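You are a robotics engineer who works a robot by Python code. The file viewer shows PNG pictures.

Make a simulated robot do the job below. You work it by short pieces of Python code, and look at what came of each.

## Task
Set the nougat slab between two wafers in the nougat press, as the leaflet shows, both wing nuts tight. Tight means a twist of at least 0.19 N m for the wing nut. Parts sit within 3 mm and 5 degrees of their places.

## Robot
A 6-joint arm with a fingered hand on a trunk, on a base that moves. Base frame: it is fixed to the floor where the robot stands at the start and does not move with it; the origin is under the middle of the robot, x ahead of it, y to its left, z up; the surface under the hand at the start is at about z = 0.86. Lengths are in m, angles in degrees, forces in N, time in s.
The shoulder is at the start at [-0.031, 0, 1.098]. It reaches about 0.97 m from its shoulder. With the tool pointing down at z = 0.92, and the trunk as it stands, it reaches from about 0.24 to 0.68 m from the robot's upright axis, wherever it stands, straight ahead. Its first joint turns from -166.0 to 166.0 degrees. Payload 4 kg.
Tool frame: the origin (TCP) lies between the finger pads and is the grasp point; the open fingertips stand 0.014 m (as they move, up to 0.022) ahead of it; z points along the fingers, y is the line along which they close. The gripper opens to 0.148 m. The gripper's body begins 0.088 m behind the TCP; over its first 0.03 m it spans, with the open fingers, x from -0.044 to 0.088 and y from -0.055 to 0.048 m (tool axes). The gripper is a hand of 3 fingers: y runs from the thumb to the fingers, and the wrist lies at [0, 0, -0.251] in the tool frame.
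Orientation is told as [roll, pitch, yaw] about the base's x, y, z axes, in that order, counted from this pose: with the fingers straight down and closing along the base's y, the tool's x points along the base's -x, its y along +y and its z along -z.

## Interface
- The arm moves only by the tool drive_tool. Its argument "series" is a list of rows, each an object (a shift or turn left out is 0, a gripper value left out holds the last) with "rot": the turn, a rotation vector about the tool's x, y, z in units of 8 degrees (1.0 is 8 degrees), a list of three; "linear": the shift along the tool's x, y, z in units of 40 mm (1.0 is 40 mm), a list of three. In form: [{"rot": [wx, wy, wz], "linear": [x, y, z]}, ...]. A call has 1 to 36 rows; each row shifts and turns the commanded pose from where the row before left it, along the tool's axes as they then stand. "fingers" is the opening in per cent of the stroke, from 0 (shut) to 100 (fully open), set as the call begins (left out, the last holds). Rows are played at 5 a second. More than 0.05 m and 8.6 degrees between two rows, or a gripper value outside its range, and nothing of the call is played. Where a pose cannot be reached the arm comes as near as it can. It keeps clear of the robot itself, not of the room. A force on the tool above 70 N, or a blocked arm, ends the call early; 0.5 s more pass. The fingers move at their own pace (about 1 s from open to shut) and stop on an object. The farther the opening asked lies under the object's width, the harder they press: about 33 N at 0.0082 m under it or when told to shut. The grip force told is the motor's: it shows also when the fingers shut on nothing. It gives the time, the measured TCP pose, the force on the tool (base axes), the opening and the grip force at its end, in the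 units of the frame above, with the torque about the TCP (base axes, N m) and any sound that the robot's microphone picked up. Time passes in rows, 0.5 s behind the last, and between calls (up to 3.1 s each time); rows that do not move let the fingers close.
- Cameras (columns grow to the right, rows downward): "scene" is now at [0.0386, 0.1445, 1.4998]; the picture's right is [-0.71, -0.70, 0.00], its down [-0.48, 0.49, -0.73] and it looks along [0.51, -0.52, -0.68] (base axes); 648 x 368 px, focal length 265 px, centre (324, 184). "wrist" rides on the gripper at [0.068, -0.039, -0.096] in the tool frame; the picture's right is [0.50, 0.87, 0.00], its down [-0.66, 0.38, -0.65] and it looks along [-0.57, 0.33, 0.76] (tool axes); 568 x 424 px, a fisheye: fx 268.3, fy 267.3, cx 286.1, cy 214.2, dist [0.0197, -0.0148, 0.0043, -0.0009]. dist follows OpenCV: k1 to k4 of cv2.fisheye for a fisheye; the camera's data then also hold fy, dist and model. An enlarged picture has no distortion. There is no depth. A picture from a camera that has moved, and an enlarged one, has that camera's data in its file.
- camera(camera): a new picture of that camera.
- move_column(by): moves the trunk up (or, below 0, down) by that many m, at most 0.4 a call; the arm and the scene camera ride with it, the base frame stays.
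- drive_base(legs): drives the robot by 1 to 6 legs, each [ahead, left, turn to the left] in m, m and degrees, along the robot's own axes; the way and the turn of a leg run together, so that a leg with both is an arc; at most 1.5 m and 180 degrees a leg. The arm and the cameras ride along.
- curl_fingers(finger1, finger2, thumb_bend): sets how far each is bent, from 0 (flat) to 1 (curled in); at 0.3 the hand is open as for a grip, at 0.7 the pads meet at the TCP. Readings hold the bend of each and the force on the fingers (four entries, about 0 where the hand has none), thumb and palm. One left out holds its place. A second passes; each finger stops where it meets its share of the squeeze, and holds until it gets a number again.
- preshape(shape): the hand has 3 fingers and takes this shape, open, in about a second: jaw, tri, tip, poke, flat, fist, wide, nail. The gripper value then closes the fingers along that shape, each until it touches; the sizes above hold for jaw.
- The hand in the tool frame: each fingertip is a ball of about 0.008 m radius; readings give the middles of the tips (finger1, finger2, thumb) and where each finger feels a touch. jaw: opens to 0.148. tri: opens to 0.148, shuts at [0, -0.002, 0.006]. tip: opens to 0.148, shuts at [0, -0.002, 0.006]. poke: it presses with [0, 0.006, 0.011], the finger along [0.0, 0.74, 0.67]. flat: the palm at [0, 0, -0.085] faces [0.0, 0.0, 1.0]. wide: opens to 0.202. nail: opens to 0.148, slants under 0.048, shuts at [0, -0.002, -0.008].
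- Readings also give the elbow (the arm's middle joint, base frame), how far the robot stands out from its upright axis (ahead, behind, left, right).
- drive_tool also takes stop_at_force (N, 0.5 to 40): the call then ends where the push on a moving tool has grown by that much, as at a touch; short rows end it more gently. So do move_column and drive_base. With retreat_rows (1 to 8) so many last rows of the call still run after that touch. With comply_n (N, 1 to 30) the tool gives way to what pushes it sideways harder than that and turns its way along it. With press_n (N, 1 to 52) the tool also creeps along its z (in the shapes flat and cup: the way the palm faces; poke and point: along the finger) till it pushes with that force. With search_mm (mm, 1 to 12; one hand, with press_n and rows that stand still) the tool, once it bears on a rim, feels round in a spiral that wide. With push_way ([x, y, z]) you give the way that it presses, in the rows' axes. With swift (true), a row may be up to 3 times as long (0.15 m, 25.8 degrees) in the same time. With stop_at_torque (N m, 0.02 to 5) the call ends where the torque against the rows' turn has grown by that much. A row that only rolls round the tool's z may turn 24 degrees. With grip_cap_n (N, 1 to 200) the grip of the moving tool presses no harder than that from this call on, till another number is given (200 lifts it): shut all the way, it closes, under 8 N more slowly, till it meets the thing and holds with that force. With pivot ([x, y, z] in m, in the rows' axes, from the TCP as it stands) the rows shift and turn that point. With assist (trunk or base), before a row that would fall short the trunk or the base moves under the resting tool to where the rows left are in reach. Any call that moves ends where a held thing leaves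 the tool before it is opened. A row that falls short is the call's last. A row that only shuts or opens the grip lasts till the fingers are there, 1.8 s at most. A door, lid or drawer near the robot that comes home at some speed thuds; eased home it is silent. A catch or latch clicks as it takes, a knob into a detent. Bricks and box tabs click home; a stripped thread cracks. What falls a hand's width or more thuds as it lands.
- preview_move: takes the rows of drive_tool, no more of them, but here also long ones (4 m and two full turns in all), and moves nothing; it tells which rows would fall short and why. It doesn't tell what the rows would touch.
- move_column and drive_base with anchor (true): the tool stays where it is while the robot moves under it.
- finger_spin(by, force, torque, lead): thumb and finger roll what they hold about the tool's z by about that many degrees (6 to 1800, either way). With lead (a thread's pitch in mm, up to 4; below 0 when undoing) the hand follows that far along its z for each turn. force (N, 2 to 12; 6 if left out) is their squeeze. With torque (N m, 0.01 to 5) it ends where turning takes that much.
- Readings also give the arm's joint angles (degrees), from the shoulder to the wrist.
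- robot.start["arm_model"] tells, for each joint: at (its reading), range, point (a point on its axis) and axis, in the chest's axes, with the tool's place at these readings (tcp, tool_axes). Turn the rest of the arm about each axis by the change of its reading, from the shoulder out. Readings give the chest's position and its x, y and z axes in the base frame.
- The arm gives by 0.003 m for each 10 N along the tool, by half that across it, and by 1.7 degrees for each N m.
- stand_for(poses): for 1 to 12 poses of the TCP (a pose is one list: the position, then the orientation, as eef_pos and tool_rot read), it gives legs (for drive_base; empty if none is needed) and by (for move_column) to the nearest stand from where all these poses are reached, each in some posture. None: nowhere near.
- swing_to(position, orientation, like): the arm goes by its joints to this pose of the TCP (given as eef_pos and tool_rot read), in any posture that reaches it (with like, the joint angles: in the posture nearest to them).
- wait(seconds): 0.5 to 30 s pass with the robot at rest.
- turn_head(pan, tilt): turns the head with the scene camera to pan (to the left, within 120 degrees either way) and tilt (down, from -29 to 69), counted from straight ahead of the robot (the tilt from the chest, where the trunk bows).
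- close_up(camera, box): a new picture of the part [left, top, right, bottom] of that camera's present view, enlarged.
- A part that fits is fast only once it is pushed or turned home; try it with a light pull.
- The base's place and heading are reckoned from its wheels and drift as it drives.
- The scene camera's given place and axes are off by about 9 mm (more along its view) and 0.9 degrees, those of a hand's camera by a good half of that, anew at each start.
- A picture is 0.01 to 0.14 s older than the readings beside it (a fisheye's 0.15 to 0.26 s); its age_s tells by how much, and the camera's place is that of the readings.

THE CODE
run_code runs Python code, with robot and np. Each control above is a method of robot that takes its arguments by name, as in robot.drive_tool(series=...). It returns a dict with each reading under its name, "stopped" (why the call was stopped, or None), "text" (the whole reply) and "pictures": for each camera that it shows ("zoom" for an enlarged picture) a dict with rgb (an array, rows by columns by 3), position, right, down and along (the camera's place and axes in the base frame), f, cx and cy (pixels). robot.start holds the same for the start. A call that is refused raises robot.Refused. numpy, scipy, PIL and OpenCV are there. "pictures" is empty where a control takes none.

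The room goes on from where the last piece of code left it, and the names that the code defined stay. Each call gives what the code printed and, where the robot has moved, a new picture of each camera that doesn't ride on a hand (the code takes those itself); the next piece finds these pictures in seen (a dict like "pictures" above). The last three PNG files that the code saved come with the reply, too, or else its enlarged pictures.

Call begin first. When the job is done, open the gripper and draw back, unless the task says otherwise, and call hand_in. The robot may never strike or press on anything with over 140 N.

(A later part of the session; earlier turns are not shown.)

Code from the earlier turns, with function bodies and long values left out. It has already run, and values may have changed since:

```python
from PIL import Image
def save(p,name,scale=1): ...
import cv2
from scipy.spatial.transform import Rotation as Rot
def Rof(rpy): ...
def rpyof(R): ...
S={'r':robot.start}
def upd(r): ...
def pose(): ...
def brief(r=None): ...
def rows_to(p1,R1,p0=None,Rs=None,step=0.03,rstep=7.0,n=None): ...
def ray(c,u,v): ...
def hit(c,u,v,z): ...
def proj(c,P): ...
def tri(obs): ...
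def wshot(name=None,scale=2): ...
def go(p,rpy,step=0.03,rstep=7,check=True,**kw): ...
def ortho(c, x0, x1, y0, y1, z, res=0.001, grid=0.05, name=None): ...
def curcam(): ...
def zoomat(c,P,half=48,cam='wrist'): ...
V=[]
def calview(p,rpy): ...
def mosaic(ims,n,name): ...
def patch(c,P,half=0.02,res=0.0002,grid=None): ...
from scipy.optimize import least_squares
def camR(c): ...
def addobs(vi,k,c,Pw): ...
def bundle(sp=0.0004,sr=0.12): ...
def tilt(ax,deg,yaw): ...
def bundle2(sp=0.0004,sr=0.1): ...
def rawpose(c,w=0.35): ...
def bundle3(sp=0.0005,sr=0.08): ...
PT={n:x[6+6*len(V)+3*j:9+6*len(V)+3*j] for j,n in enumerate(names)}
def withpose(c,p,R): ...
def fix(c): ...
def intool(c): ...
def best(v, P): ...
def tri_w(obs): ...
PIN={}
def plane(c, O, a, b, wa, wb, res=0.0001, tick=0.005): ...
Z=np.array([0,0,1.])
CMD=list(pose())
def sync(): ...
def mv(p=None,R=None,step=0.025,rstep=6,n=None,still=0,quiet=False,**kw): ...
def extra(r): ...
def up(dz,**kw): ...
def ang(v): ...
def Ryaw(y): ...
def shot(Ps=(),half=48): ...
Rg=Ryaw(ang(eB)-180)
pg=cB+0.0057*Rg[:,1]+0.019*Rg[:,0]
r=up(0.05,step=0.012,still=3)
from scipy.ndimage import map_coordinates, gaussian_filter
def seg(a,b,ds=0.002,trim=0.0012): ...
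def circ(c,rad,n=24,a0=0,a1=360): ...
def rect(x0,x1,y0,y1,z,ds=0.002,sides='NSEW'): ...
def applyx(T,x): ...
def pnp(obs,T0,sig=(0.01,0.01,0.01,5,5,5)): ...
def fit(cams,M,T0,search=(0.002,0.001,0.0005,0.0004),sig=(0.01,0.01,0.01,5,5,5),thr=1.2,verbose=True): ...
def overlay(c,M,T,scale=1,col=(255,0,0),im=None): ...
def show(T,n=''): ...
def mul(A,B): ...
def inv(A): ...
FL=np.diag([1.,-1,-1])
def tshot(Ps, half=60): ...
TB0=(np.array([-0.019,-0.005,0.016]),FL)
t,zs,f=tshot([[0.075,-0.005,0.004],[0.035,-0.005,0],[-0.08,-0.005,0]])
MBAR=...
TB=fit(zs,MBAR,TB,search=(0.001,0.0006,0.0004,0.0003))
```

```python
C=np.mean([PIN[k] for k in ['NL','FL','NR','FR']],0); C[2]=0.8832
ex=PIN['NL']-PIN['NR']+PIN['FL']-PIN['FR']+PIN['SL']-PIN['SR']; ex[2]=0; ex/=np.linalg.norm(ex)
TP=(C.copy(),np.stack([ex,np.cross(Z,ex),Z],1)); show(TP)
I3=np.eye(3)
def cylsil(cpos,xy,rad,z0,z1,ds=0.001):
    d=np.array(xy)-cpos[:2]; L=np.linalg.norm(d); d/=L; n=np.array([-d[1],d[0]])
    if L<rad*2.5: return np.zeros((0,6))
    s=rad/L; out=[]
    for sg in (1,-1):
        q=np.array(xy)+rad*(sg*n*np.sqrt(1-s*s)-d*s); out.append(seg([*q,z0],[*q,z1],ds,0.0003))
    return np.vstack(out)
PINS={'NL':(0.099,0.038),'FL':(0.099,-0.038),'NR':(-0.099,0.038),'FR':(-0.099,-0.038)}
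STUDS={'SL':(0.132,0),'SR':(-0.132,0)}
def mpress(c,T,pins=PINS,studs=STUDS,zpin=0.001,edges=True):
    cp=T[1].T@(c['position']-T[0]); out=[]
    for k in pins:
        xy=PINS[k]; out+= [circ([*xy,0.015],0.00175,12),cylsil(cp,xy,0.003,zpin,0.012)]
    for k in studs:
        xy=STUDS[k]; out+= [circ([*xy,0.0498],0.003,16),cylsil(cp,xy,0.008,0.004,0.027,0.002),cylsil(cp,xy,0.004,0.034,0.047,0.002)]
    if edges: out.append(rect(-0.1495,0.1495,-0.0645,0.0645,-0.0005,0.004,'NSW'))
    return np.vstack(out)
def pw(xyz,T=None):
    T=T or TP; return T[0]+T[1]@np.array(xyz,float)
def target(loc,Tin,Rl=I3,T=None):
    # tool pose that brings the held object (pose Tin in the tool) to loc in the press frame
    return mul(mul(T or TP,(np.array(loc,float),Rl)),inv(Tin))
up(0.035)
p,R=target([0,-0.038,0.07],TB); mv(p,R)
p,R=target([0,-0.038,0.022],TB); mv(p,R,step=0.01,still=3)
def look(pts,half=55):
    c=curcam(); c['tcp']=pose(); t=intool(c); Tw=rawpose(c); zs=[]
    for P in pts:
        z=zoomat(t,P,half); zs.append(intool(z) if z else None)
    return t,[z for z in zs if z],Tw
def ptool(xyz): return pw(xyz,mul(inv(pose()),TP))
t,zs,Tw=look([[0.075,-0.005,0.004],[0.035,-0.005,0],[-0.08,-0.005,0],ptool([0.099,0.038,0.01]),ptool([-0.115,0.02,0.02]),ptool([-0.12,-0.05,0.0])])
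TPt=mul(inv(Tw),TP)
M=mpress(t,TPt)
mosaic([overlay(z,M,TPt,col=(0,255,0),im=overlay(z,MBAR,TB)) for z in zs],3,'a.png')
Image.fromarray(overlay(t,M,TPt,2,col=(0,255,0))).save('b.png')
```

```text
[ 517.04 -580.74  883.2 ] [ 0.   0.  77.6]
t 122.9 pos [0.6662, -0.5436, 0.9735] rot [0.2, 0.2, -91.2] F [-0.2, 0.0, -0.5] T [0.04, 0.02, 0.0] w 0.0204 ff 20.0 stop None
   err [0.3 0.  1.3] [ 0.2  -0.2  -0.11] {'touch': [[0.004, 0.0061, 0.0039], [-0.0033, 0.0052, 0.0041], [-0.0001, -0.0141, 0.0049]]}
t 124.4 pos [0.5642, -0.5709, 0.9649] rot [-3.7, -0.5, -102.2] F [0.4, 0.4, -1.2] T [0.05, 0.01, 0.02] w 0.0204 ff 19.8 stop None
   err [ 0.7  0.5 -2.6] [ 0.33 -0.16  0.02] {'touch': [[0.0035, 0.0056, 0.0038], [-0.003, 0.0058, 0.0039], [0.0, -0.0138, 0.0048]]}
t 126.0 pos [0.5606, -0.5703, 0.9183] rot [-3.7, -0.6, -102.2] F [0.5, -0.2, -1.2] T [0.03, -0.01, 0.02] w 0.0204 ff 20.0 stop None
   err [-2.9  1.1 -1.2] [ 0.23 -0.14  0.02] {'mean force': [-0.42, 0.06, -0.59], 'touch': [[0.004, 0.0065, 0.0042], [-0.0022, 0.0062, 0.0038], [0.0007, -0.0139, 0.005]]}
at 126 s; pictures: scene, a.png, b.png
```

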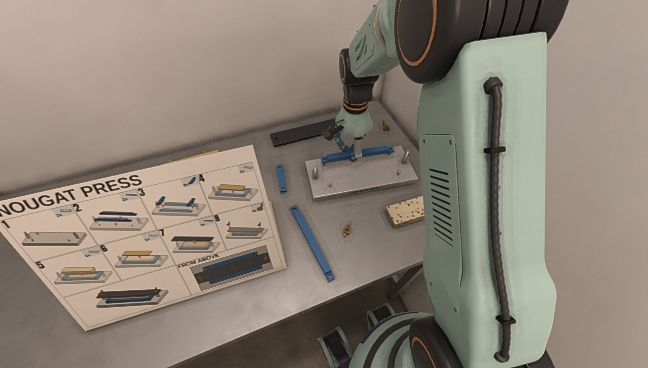

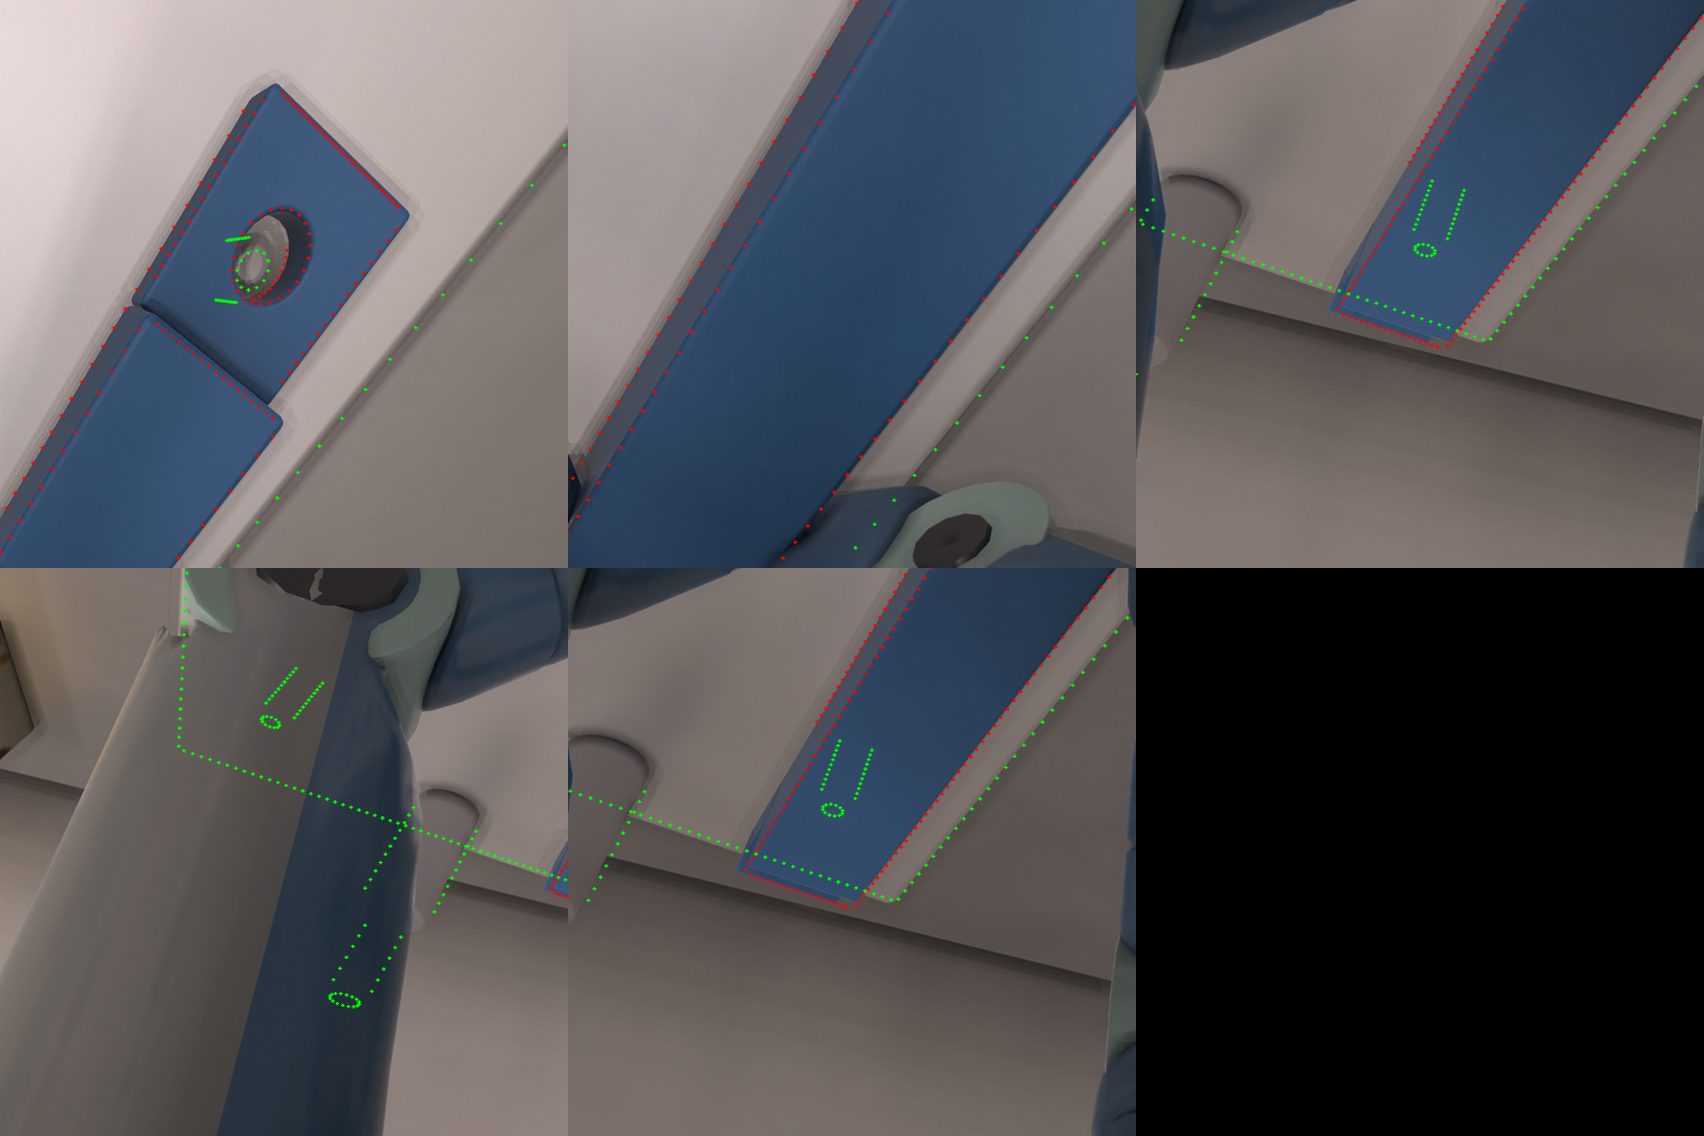

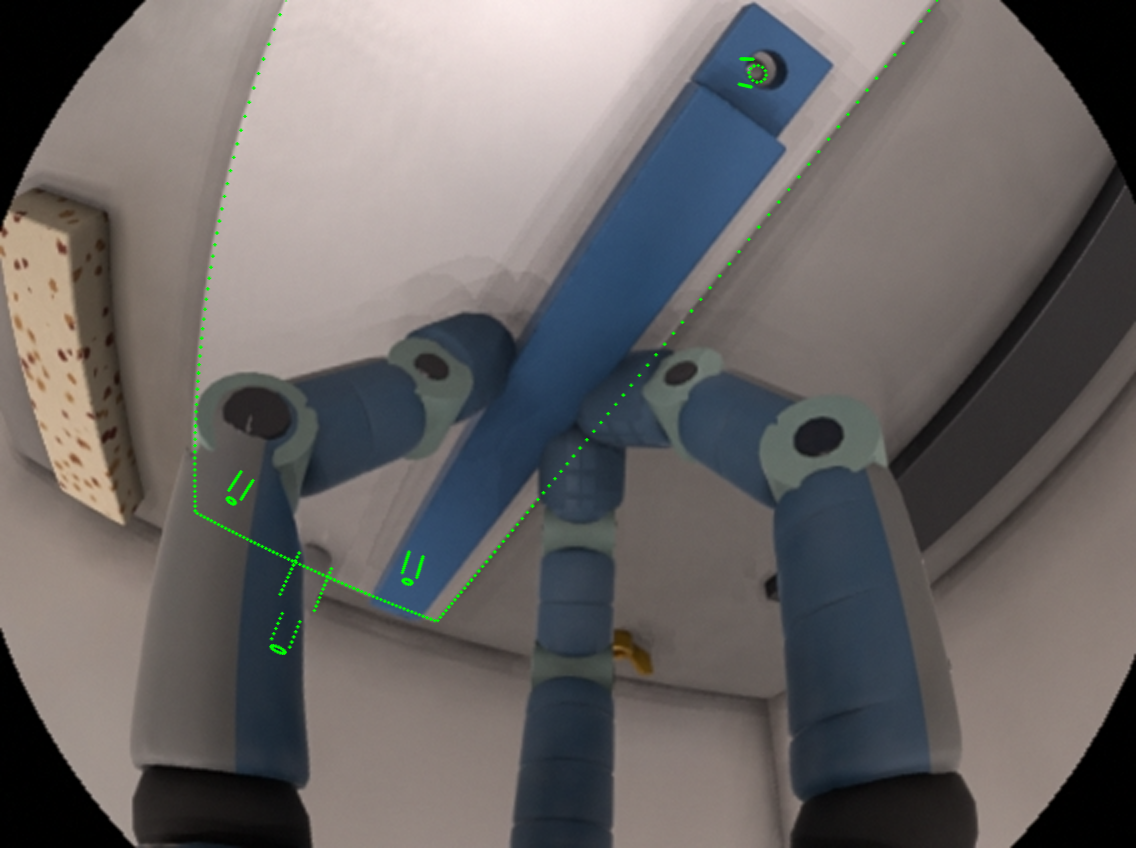

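```python
def mpress(c,T,pins=PINS,studs=STUDS,zpin=0.001,edges='NSW',pinsil=True):
    cp=T[1].T@(c['position']-T[0]); out=[]
    for k in pins:
        xy=PINS[k]; out+= [circ([*xy,0.015],0.0014,16)]
        if pinsil: out+=[cylsil(cp,xy,0.003,zpin,0.012)]
    for k in studs:
        xy=STUDS[k]; out+= [circ([*xy,0.0498],0.003,16),cylsil(cp,xy,0.008,0.004,0.027,0.002),cylsil(cp,xy,0.004,0.034,0.047,0.002)]
    if edges: out.append(rect(-0.1495,0.1495,-0.0645,0.0645,-0.0005,0.003,edges))
    return np.vstack(out)
def rel(Tin,TPt,pts=([0.099,0,0],[-0.099,0,0])):
    T=mul(inv(TPt),Tin); show(T,'obj in press'); 
    for q in pts: print('   ',((T[0]+T[1]@q)*1000).round(2))
    return T
PRI=(0.0007,0.0007,0.0007,0.1,0.1,0.12)
rel(TB,TPt)
TB=fit(zs[:3],MBAR,TB,search=(0.0006,0.0004,0.0003)); show((TB[0],TB[1]@FL))
M=mpress(t,TPt,['FL'],['SR'],pinsil=False)
TP2=fit(zs+[t],M,TPt,search=(0.001,0.0006,0.0004),sig=PRI)
rel(TB,TP2)
print(pose()[0],Tw[0],mul(TP,inv(TP2))[0],CMD[0])
mosaic([overlay(z,M,TP2,col=(0,255,0),im=overlay(z,MBAR,TB)) for z in zs[:3]],3,'a.png')
```

```text
obj in press [ -0.18 -35.86  20.45] [-0.09 -0.26  0.06]
    [ 98.82 -35.75  20.9 ]
    [-99.17 -35.97  19.99]
fit n 320 of 400 median res 0.31 inl 1.0 dx mm [-0.04 -0.13 -0.57] deg [-0.5   0.43 -0.03]
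 [-18.88  -4.59  14.36] [-4.28  1.3   0.08]
fit n 377 of 350 median res 0.27 inl 0.94 dx mm [ 0.17 -0.61 -0.35] deg [-0.07 -0.23  0.05]
obj in press [ -0.45 -36.38  20.59] [-0.51 -0.93  0.11]
    [ 98.54 -36.19  22.2 ]
    [-99.43 -36.56  18.98]
[ 0.5606 -0.5703  0.9183] [ 0.56132114 -0.57118772  0.9180573 ] [ 0.56186723 -0.57160072  0.9176923 ] [ 0.56350321 -0.57142584  0.91951643]
at 126 s; pictures: a.png
```

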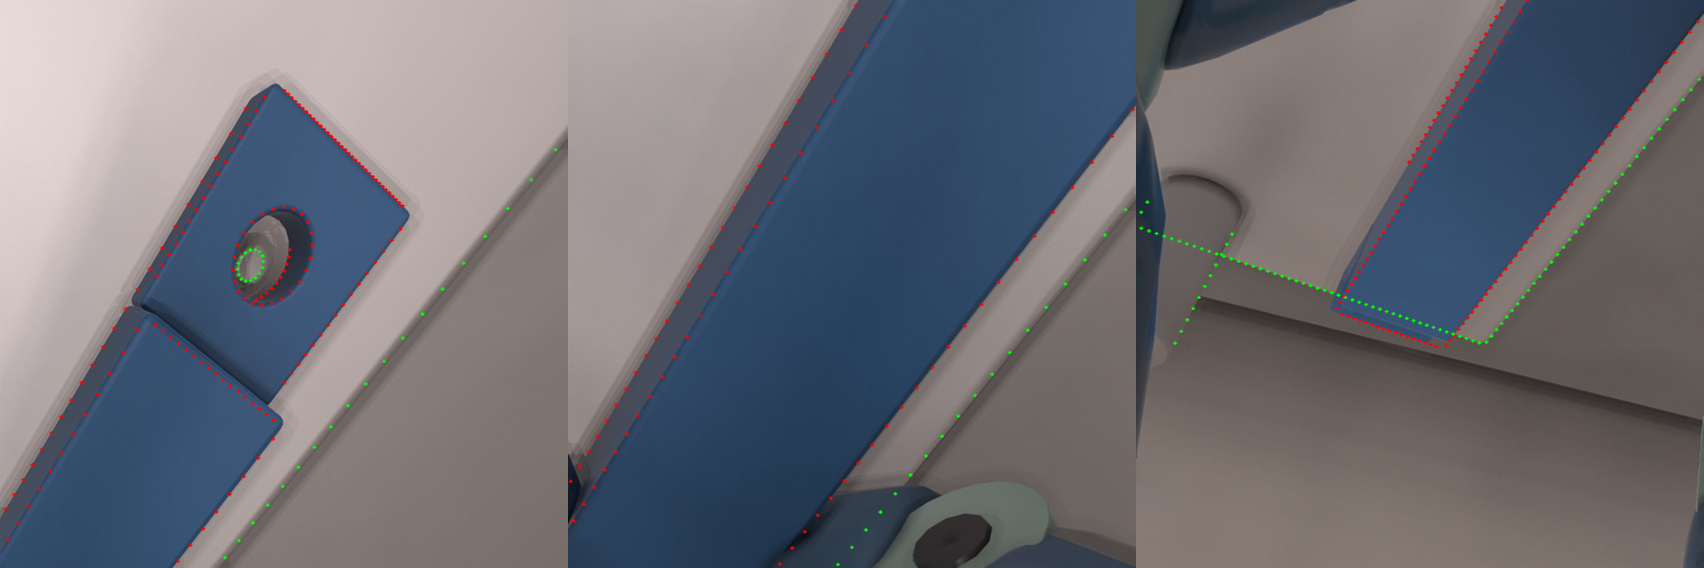

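```python
def correct(Tobj,Tin,loc,Rl=I3,**kw):
    Ta=mul(mul(TP,Tobj),inv(Tin)); Td=target(loc,Tin,Rl)
    return mv(CMD[0]+Td[0]-Ta[0],Td[1]@Ta[1].T@CMD[1],**kw)
To=mul(inv(TP2),TB)
correct(To,TB,[0,-0.038,0.018],still=3,step=0.003)
def checkbar(pin,name='a.png',studs=['SR'],edges='NSW'):
    global TB,TP2,To
    t,zs,Tw=look([[0.075,-0.005,0.004],[0.035,-0.005,0],[-0.08,-0.005,0]])
    TPt=mul(inv(Tw),TP)
    TB=fit(zs[:3],MBAR,TB,search=(0.001,0.0006,0.0004,0.0003)); show((TB[0],TB[1]@FL))
    M=mpress(t,TPt,[pin],studs,pinsil=False,edges=edges)
    TP2=fit(zs+[t],M,TPt,search=(0.0012,0.0006,0.0004),sig=PRI)
    To=rel(TB,TP2)
    mosaic([overlay(z,M,TP2,col=(0,255,0),im=overlay(z,MBAR,TB)) for z in zs[:3]],3,name)
    return t,zs
t,zs=checkbar('FL')
```

```text
t 127.1 pos [0.5646, -0.5702, 0.9163] rot [-4.3, -1.6, -102.2] F [-0.3, -0.4, -1.1] T [0.06, -0.01, -0.04] w 0.0204 ff 19.8 stop None
   err [-0.8  1.  -0.3] [ 0.18 -0.04  0.11] {'mean force': [0.21, 0.31, -0.78], 'touch': [[0.0037, 0.0061, 0.0038], [-0.0028, 0.0056, 0.0049], [0.0, -0.0143, 0.0053]]}
fit n 330 of 400 median res 0.33 inl 1.0 dx mm [ 0.    0.01 -0.04] deg [-0.08  0.01 -0.02]
 [-18.88  -4.58  14.32] [-4.37  1.31  0.06]
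fit n 274 of 350 median res 0.31 inl 0.93 dx mm [ 0.41  0.78 -0.4 ] deg [ 0.03 -0.25  0.05]
obj in press [  0.45 -37.8   19.32] [-0.1   0.06  0.09]
    [ 99.45 -37.66  19.22]
    [-98.55 -37.95  19.42]
at 127 s; pictures: scene, a.png
```

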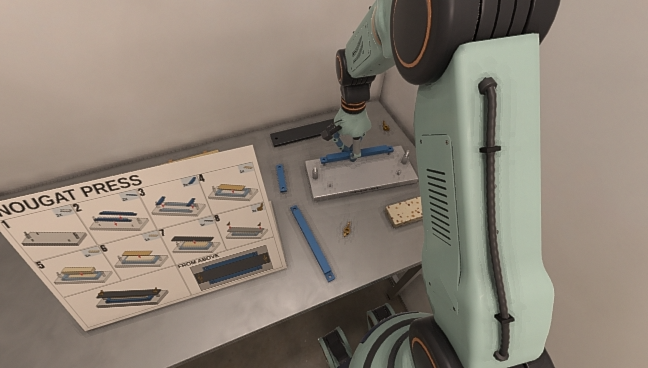

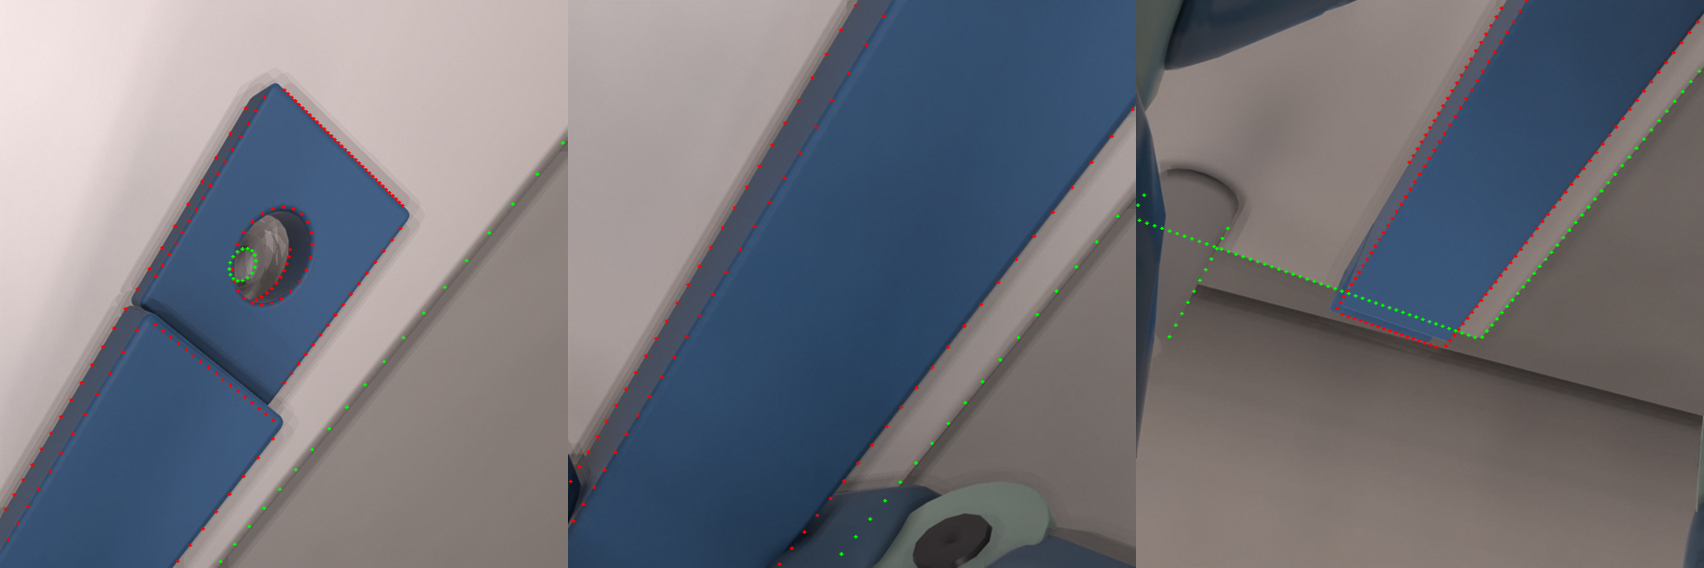

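```python
correct(To,TB,[0,-0.038,0.008],still=2,step=0.0015,stop_at_force=4)
t,zs=checkbar('FL')
```

```text
t 129.3 pos [0.5642, -0.5718, 0.9043] rot [-4.4, -1.7, -102.1] F [-2.0, 0.4, -0.3] T [0.01, -0.01, -0.04] w 0.0204 ff 19.9 stop None
   err [-1.3 -0.1 -1. ] [ 0.03 -0.    0.29] {'mean force': [-1.94, 0.46, -0.09], 'touch': [[0.0046, 0.0058, 0.0038], [-0.0033, 0.0055, 0.004], [0.0001, -0.014, 0.005]]}
fit n 317 of 400 median res 0.3 inl 1.0 dx mm [ 0.03 -0.17  0.08] deg [0.24 0.25 0.07]
 [-18.86  -4.75  14.4 ] [-4.12  1.56  0.13]
fit n 321 of 350 median res 0.35 inl 0.89 dx mm [ 0.03  0.86 -0.06] deg [ 0.02 -0.3   0.04]
obj in press [-3.000e-02 -3.808e+01  7.630e+00] [ 0.25 -0.2  -0.02]
    [ 98.97 -38.12   7.97]
    [-99.03 -38.05   7.28]
at 129 s; pictures: scene, a.png
```

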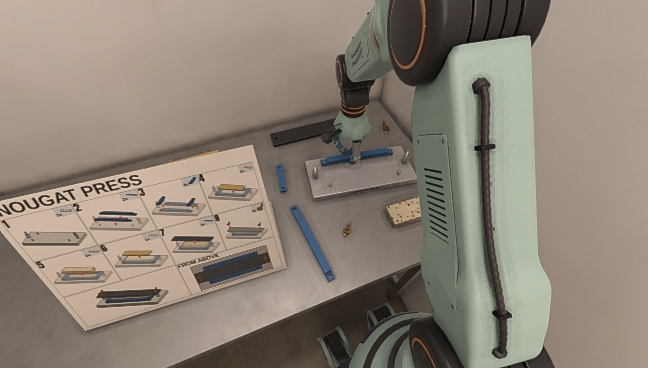

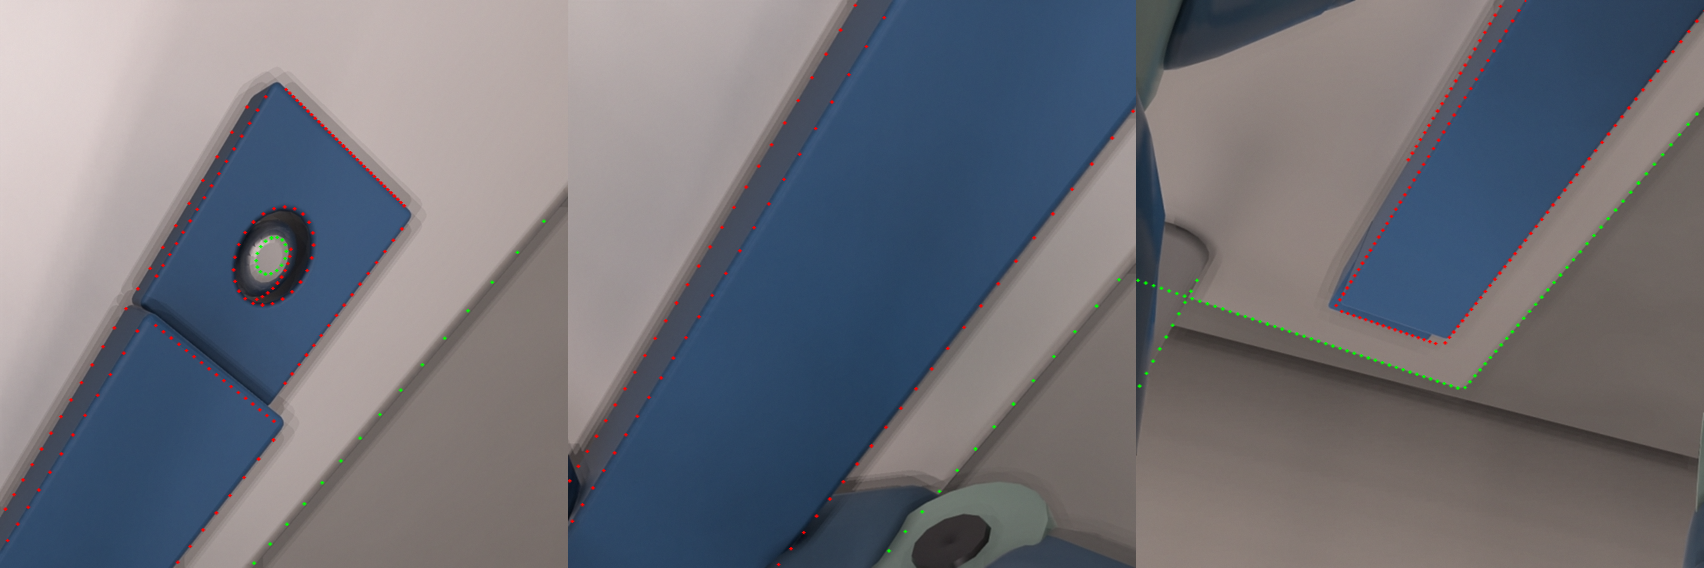

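```python
r=mv(CMD[0]+[-0.0005,0.0001,-0.011],step=0.001,stop_at_force=4,still=2)
t,zs=checkbar('FL')
r=mv(still=4,fingers=30)
up(0.03,step=0.01); 
mv([0.50,-0.52,1.02],Ryaw(-102),fingers=60,still=2)
f,zs=shot([pw([0.099,-0.038,0.01]),pw([-0.099,-0.038,0.01])])
mosaic([z['rgb'] for z in zs],2,'b.png'); save(f,'c.png',2)
```

```text
RESYNC
t 132.1 pos [0.5639, -0.5721, 0.898] rot [-4.3, -1.6, -102.1] F [-0.1, 0.6, 0.9] T [0.0, -0.03, -0.04] w 0.0204 ff 20.4 stop stopped in row 11: the force on the tool changed by as much as was asked; the commanded pose now lies on the row's line, as far along as the tool got
   err [-1.1 -0.5  3.7] [ 0.11 -0.12  0.3 ] {'touch': [None, None, [0.0005, -0.0132, 0.0052]], 'stopped in row 11': "the force on the tool changed by as much as was asked; the commanded pose now lies on the row's line, as far along as the tool got"}
fit n 308 of 400 median res 0.34 inl 1.0 dx mm [ 0.04  0.06 -0.07] deg [ 0.06 -0.21  0.05]
 [-18.81  -4.69  14.33] [-4.06  1.35  0.18]
fit n 315 of 350 median res 0.33 inl 0.89 dx mm [-0.46  0.5   0.03] deg [ 0.03 -0.18 -0.04]
obj in press [ -0.24 -38.07   1.56] [ 0.22  0.12 -0.08]
    [ 98.76 -38.2    1.34]
    [-99.24 -37.93   1.77]
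t 134.4 pos [0.5638, -0.5723, 0.9005] rot [-4.3, -1.4, -102.2] F [-1.0, -2.7, 4.8] T [0.06, -0.06, 0.01] w 0.0455 ff 0.1 stop None
   err [-0.1 -0.2  2.5] [ 0.2  -0.04 -0.1 ] {'mean force': [-0.24, -0.65, 2.48], 'touch': [[0.0221, 0.0184, 0.0141], None, None]}
t 135.7 pos [0.5633, -0.5714, 0.9278] rot [-4.3, -1.5, -102.2] F [0.0, 0.3, 0.2] T [0.0, 0.01, 0.0] w 0.0449 ff 0.0 stop None
   err [-0.6  0.7 -0.2] [ 0.1  -0.02 -0.1 ] {}
t 137.2 pos [0.5002, -0.5183, 1.0179] rot [-0.1, 0.0, -102.4] F [0.0, 0.2, -0.5] T [-0.01, 0.01, -0.02] w 0.088 ff 0.0 stop None
   err [ 0.2  1.7 -2.1] [ 0.02  0.1  -0.4 ] {'mean force': [-0.31, -0.16, 0.27]}
at 137 s; pictures: scene, a.png, b.png, c.png
```

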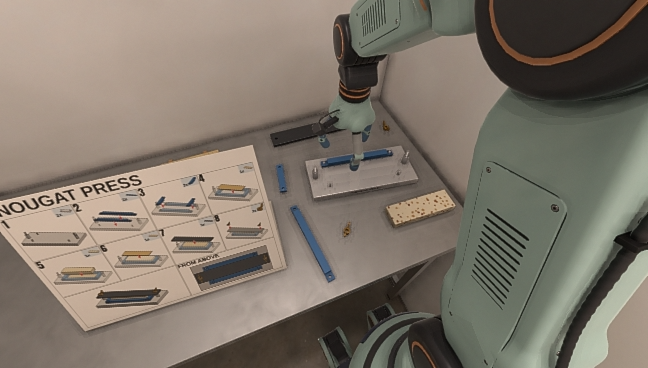

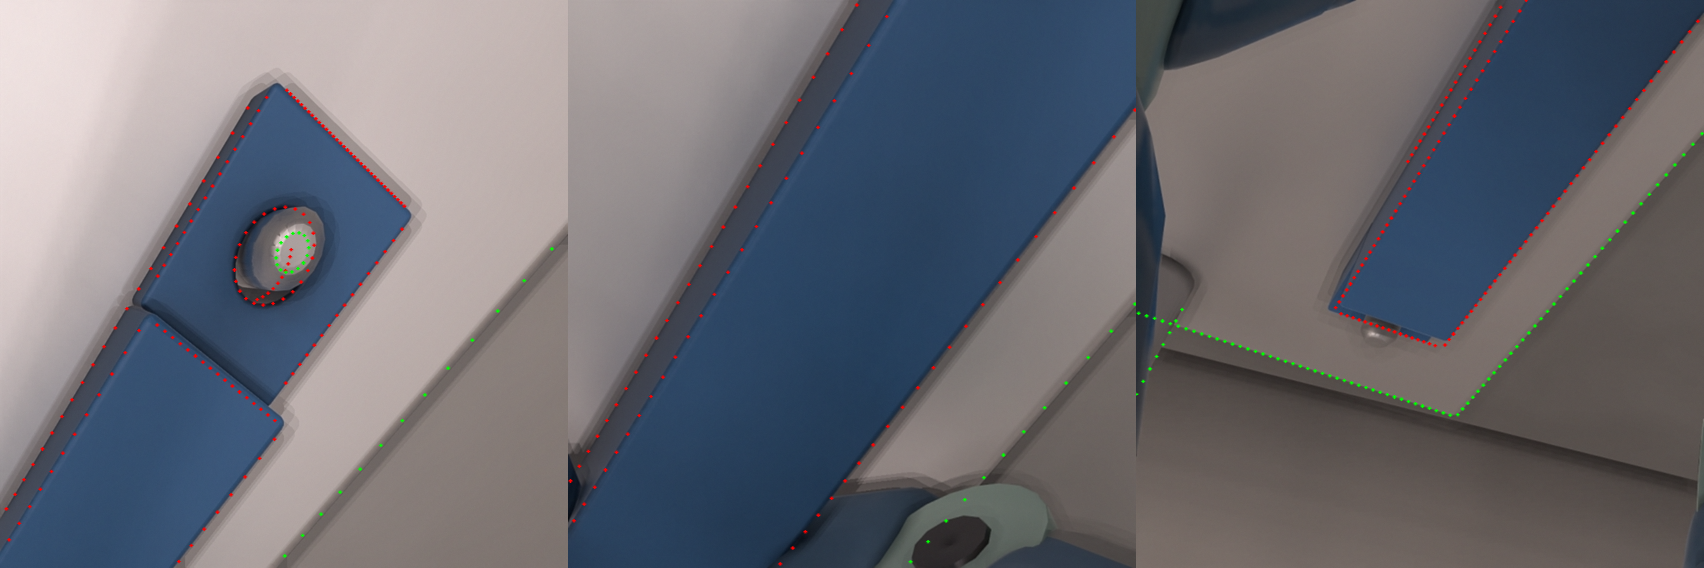

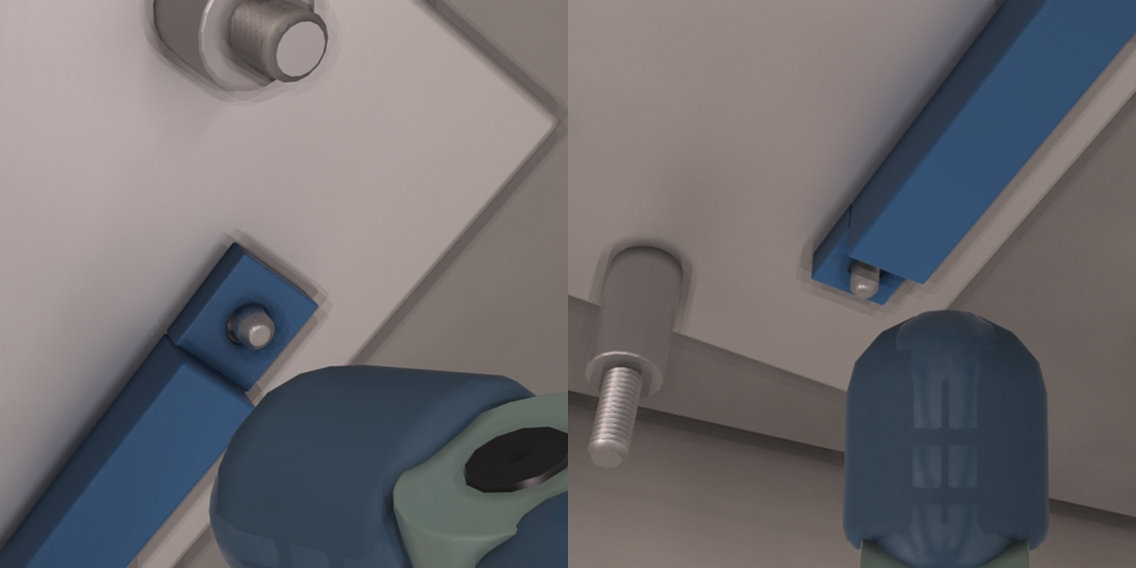

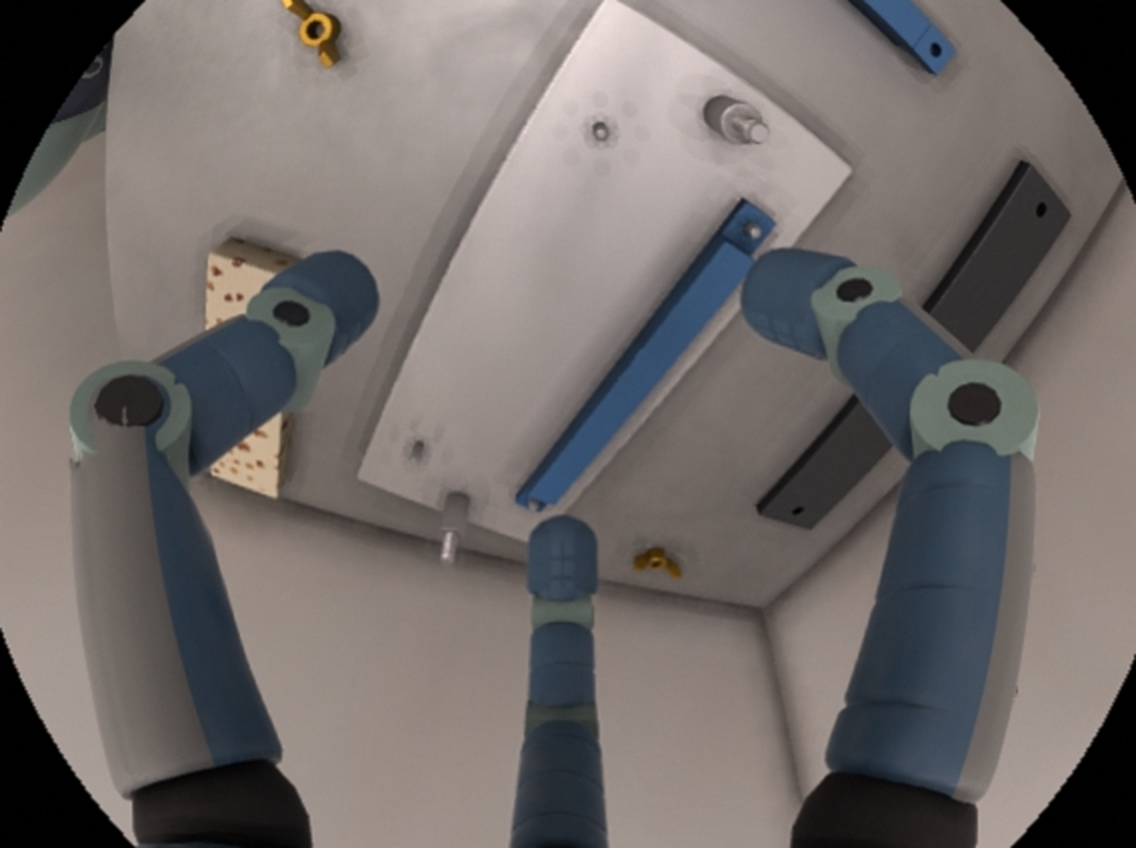

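```python
eA=PT['Anear']-PT['Afar'];eA[2]=0;eA/=np.linalg.norm(eA); cA=(PT['Anear']+PT['Afar'])/2
Rg=Ryaw(ang(-eA)); print(ang(-eA))
pg=cA+0.0057*Rg[:,1]+0.016*Rg[:,0]; pg[2]=0.8775
mv([0.39,-0.47,1.0],Rg,fingers=33)
mv([pg[0],-0.42,0.95],still=2)
f,zs=shot(); save(f,'a.png',2); fa=f
print(S['r']['joint angles'],S['r']['elbow'])
print(tri([(V[3]['fc'],200,282),(V[6]['fc'],398,257)]))
print(tri([(V[3]['fc'],133,223),(V[6]['fc'],300,276),(V[5]['fc'],405,251)]))
c=robot.close_up(camera='scene',box=[200,100,420,300])['pictures']['zoom']; save(c,'b.png',2)
```

```text
2.99099844993521
t 141.3 pos [0.3907, -0.4689, 0.9998] rot [-0.1, 0.0, 2.7] F [0.7, -0.6, -0.1] T [0.01, 0.0, -0.03] w 0.0485 ff 0.1 stop None
   err [ 0.7  1.1 -0.2] [-0.1  -0.   -0.29] {}
t 142.4 pos [0.3708, -0.4177, 0.9501] rot [0.0, 0.0, 2.5] F [-0.1, 0.2, -0.2] T [-0.01, 0.01, 0.02] w 0.0485 ff 0.1 stop None
   err [2.1 2.3 0.1] [ 0.    0.   -0.49] {'mean force': [-0.02, 0.48, -0.33]}
[-7.5, -2.0, 0.0, 139.3, -2.2, 33.9, -83.6] [0.147, -0.4529, 1.4641]
(array([ 0.34733939, -0.28124567,  0.85929677]), [array([ 1. , -1.7]), array([0.5, 2.1])])
(array([ 0.53136276, -0.31672279,  0.86539275]), [array([-0.9,  0.1]), array([ 1.9, -2. ]), array([-0.7,  1.8])])
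at 142 s; pictures: scene, a.png, b.png
```

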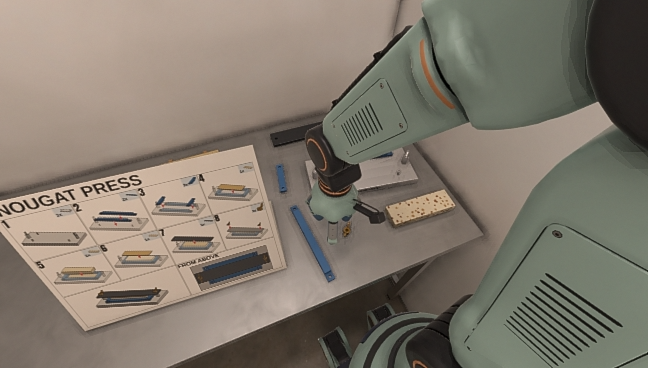

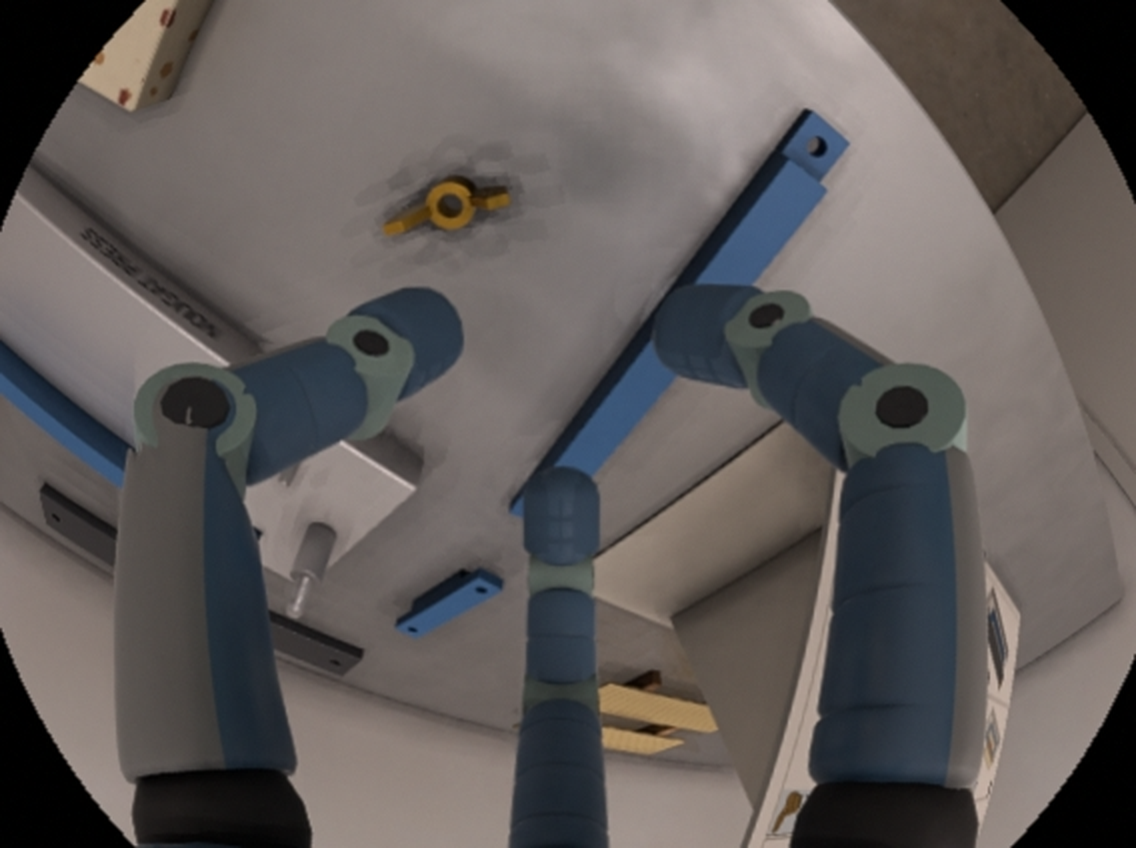

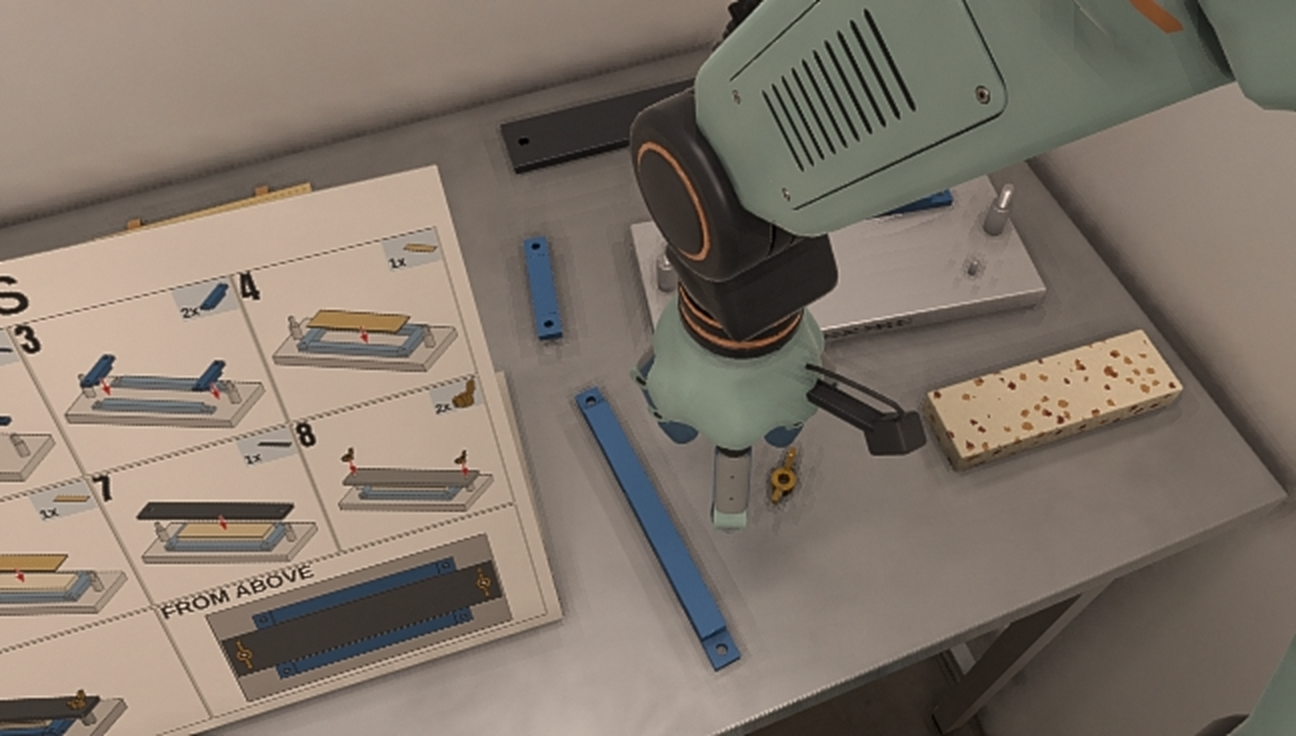

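```python
def meas():
    c=curcam(); c['tcp']=pose(); return rawpose(c)
def fine(p,R,**kw):
    # go to a pose, allowing for the present offset between command and measurement
    pm,Rm=meas(); kw.setdefault('still',2)
    R=Rof(R) if np.shape(R)==(3,) else R
    return mv(CMD[0]+np.array(p)-pm,R@Rm.T@CMD[1],**kw)
mv([pg[0],pg[1],0.92],step=0.012,stop_at_force=5)
fine(pg+[0,0,0.012],Rg,step=0.006,stop_at_force=5)
fine(pg,Rg,step=0.003,stop_at_force=4)
print(meas()[0],pg)
r=mv(still=4,fingers=17,grip_cap_n=20); print(r['fingertips'],r['finger forces'])
```

```text
t 145.3 pos [0.3694, -0.3612, 0.9199] rot [0.0, -0.1, 2.5] F [0.7, 0.9, 0.5] T [0.01, 0.0, -0.01] w 0.0485 ff 0.0 stop None
   err [ 0.7  3.1 -0.1] [ 0.   -0.1  -0.49] {}
t 147.0 pos [0.3698, -0.3631, 0.8886] rot [-0.1, 0.1, 3.1] F [0.0, -0.4, 0.1] T [0.02, -0.01, 0.01] w 0.0485 ff 0.2 stop None
   err [ 2.2  3.6 -0.7] [-0.14  0.01 -0.36] {'mean force': [-0.27, -0.05, -0.11]}
t 148.4 pos [0.3685, -0.3646, 0.8779] rot [-0.1, 0.1, 3.1] F [0.0, 0.1, 0.2] T [-0.01, 0.01, -0.01] w 0.0485 ff 0.1 stop None
   err [ 1.8  2.7 -0.1] [-0.19  0.07 -0.26] {'mean force': [-0.06, -0.26, -0.25]}
[ 0.36862898 -0.36466316  0.87814214] [ 0.36867548 -0.36427664  0.8775    ]
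t 150.7 pos [0.3686, -0.3645, 0.878] rot [0.0, 0.0, 3.0] F [1.1, 1.0, -0.8] T [0.03, 0.02, -0.01] w 0.0264 ff 5.6 stop None
   err [ 1.9  2.8 -0. ] [-0.08 -0.03 -0.36] {'mean force': [-0.04, 0.03, -0.1], 'touch': [[0.0115, 0.0028, 0.0037], [-0.0152, 0.0034, 0.0035], [-0.0001, -0.0152, 0.0059]]}
[[0.0121, 0.0089, 0.0038], [-0.0146, 0.0097, 0.0041], [0.0005, -0.022, 0.0062]] [1.0, 0.5, 0.0, 0.0, 1.7, 0.0]
at 151 s; pictures: scene
```

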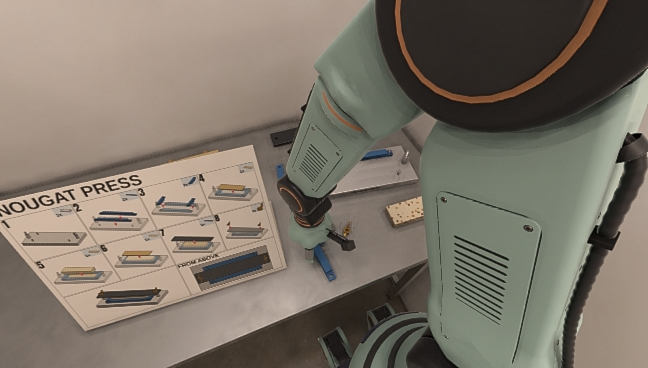

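```python
r=mv(still=4,fingers=14); print(r['fingertips'],r['finger forces'])
r=up(0.01,step=0.004,still=3); print(r['fingertips'],r['finger forces'])
TB=(np.array([-0.016,-0.006,0.016]),FL)
t,zs,Tw=look([[0.075,-0.005,0.004],[0.035,-0.005,0],[-0.08,-0.005,0]])
TB=fit(zs,MBAR,TB,search=(0.003,0.002,0.001,0.0006,0.0004,0.0003)); show((TB[0],TB[1]@FL))
mosaic([overlay(z,MBAR,TB) for z in zs],3,'a.png')
```

```text
t 152.2 pos [0.3686, -0.3645, 0.8778] rot [0.0, 0.0, 3.1] F [0.2, 1.3, -0.3] T [0.02, 0.04, 0.03] w 0.0233 ff 11.6 stop None
   err [ 1.9  2.8 -0.2] [-0.08 -0.03 -0.26] {'mean force': [0.12, -0.12, 0.0], 'touch': [[0.0032, 0.0045, 0.0035], [-0.0052, 0.004, 0.0033], [0.0002, -0.0157, 0.0052]]}
[[0.0057, 0.0081, 0.002], [-0.0056, 0.0078, 0.0009], [0.0004, -0.0203, 0.0059]] [10.3, 8.6, 0.0, 0.0, 13.9, 0.1]
t 153.9 pos [0.3687, -0.3655, 0.8886] rot [0.0, 0.0, 3.1] F [-0.1, 0.8, -1.5] T [0.01, 0.02, 0.01] w 0.0231 ff 7.0 stop None
   err [2.  1.8 0.6] [-0.08 -0.03 -0.26] {'mean force': [0.1, 0.11, -0.62], 'touch': [[0.0072, 0.0035, 0.0036], [-0.0084, 0.0039, 0.0035], [0.0001, -0.0147, 0.004]]}
[[0.0074, 0.0091, 0.0026], [-0.0094, 0.0092, 0.0015], [-0.0002, -0.0215, 0.0057]] [2.7, 2.2, 0.0, 0.0, 4.8, 0.0]
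fit n 281 of 400 median res 0.3 inl 1.0 dx mm [0.33 0.43 1.53] deg [-4.12  3.37  0.53]
 [-15.67  -5.57  17.53] [-4.11  3.38  0.41]
at 154 s; pictures: scene, a.png
```

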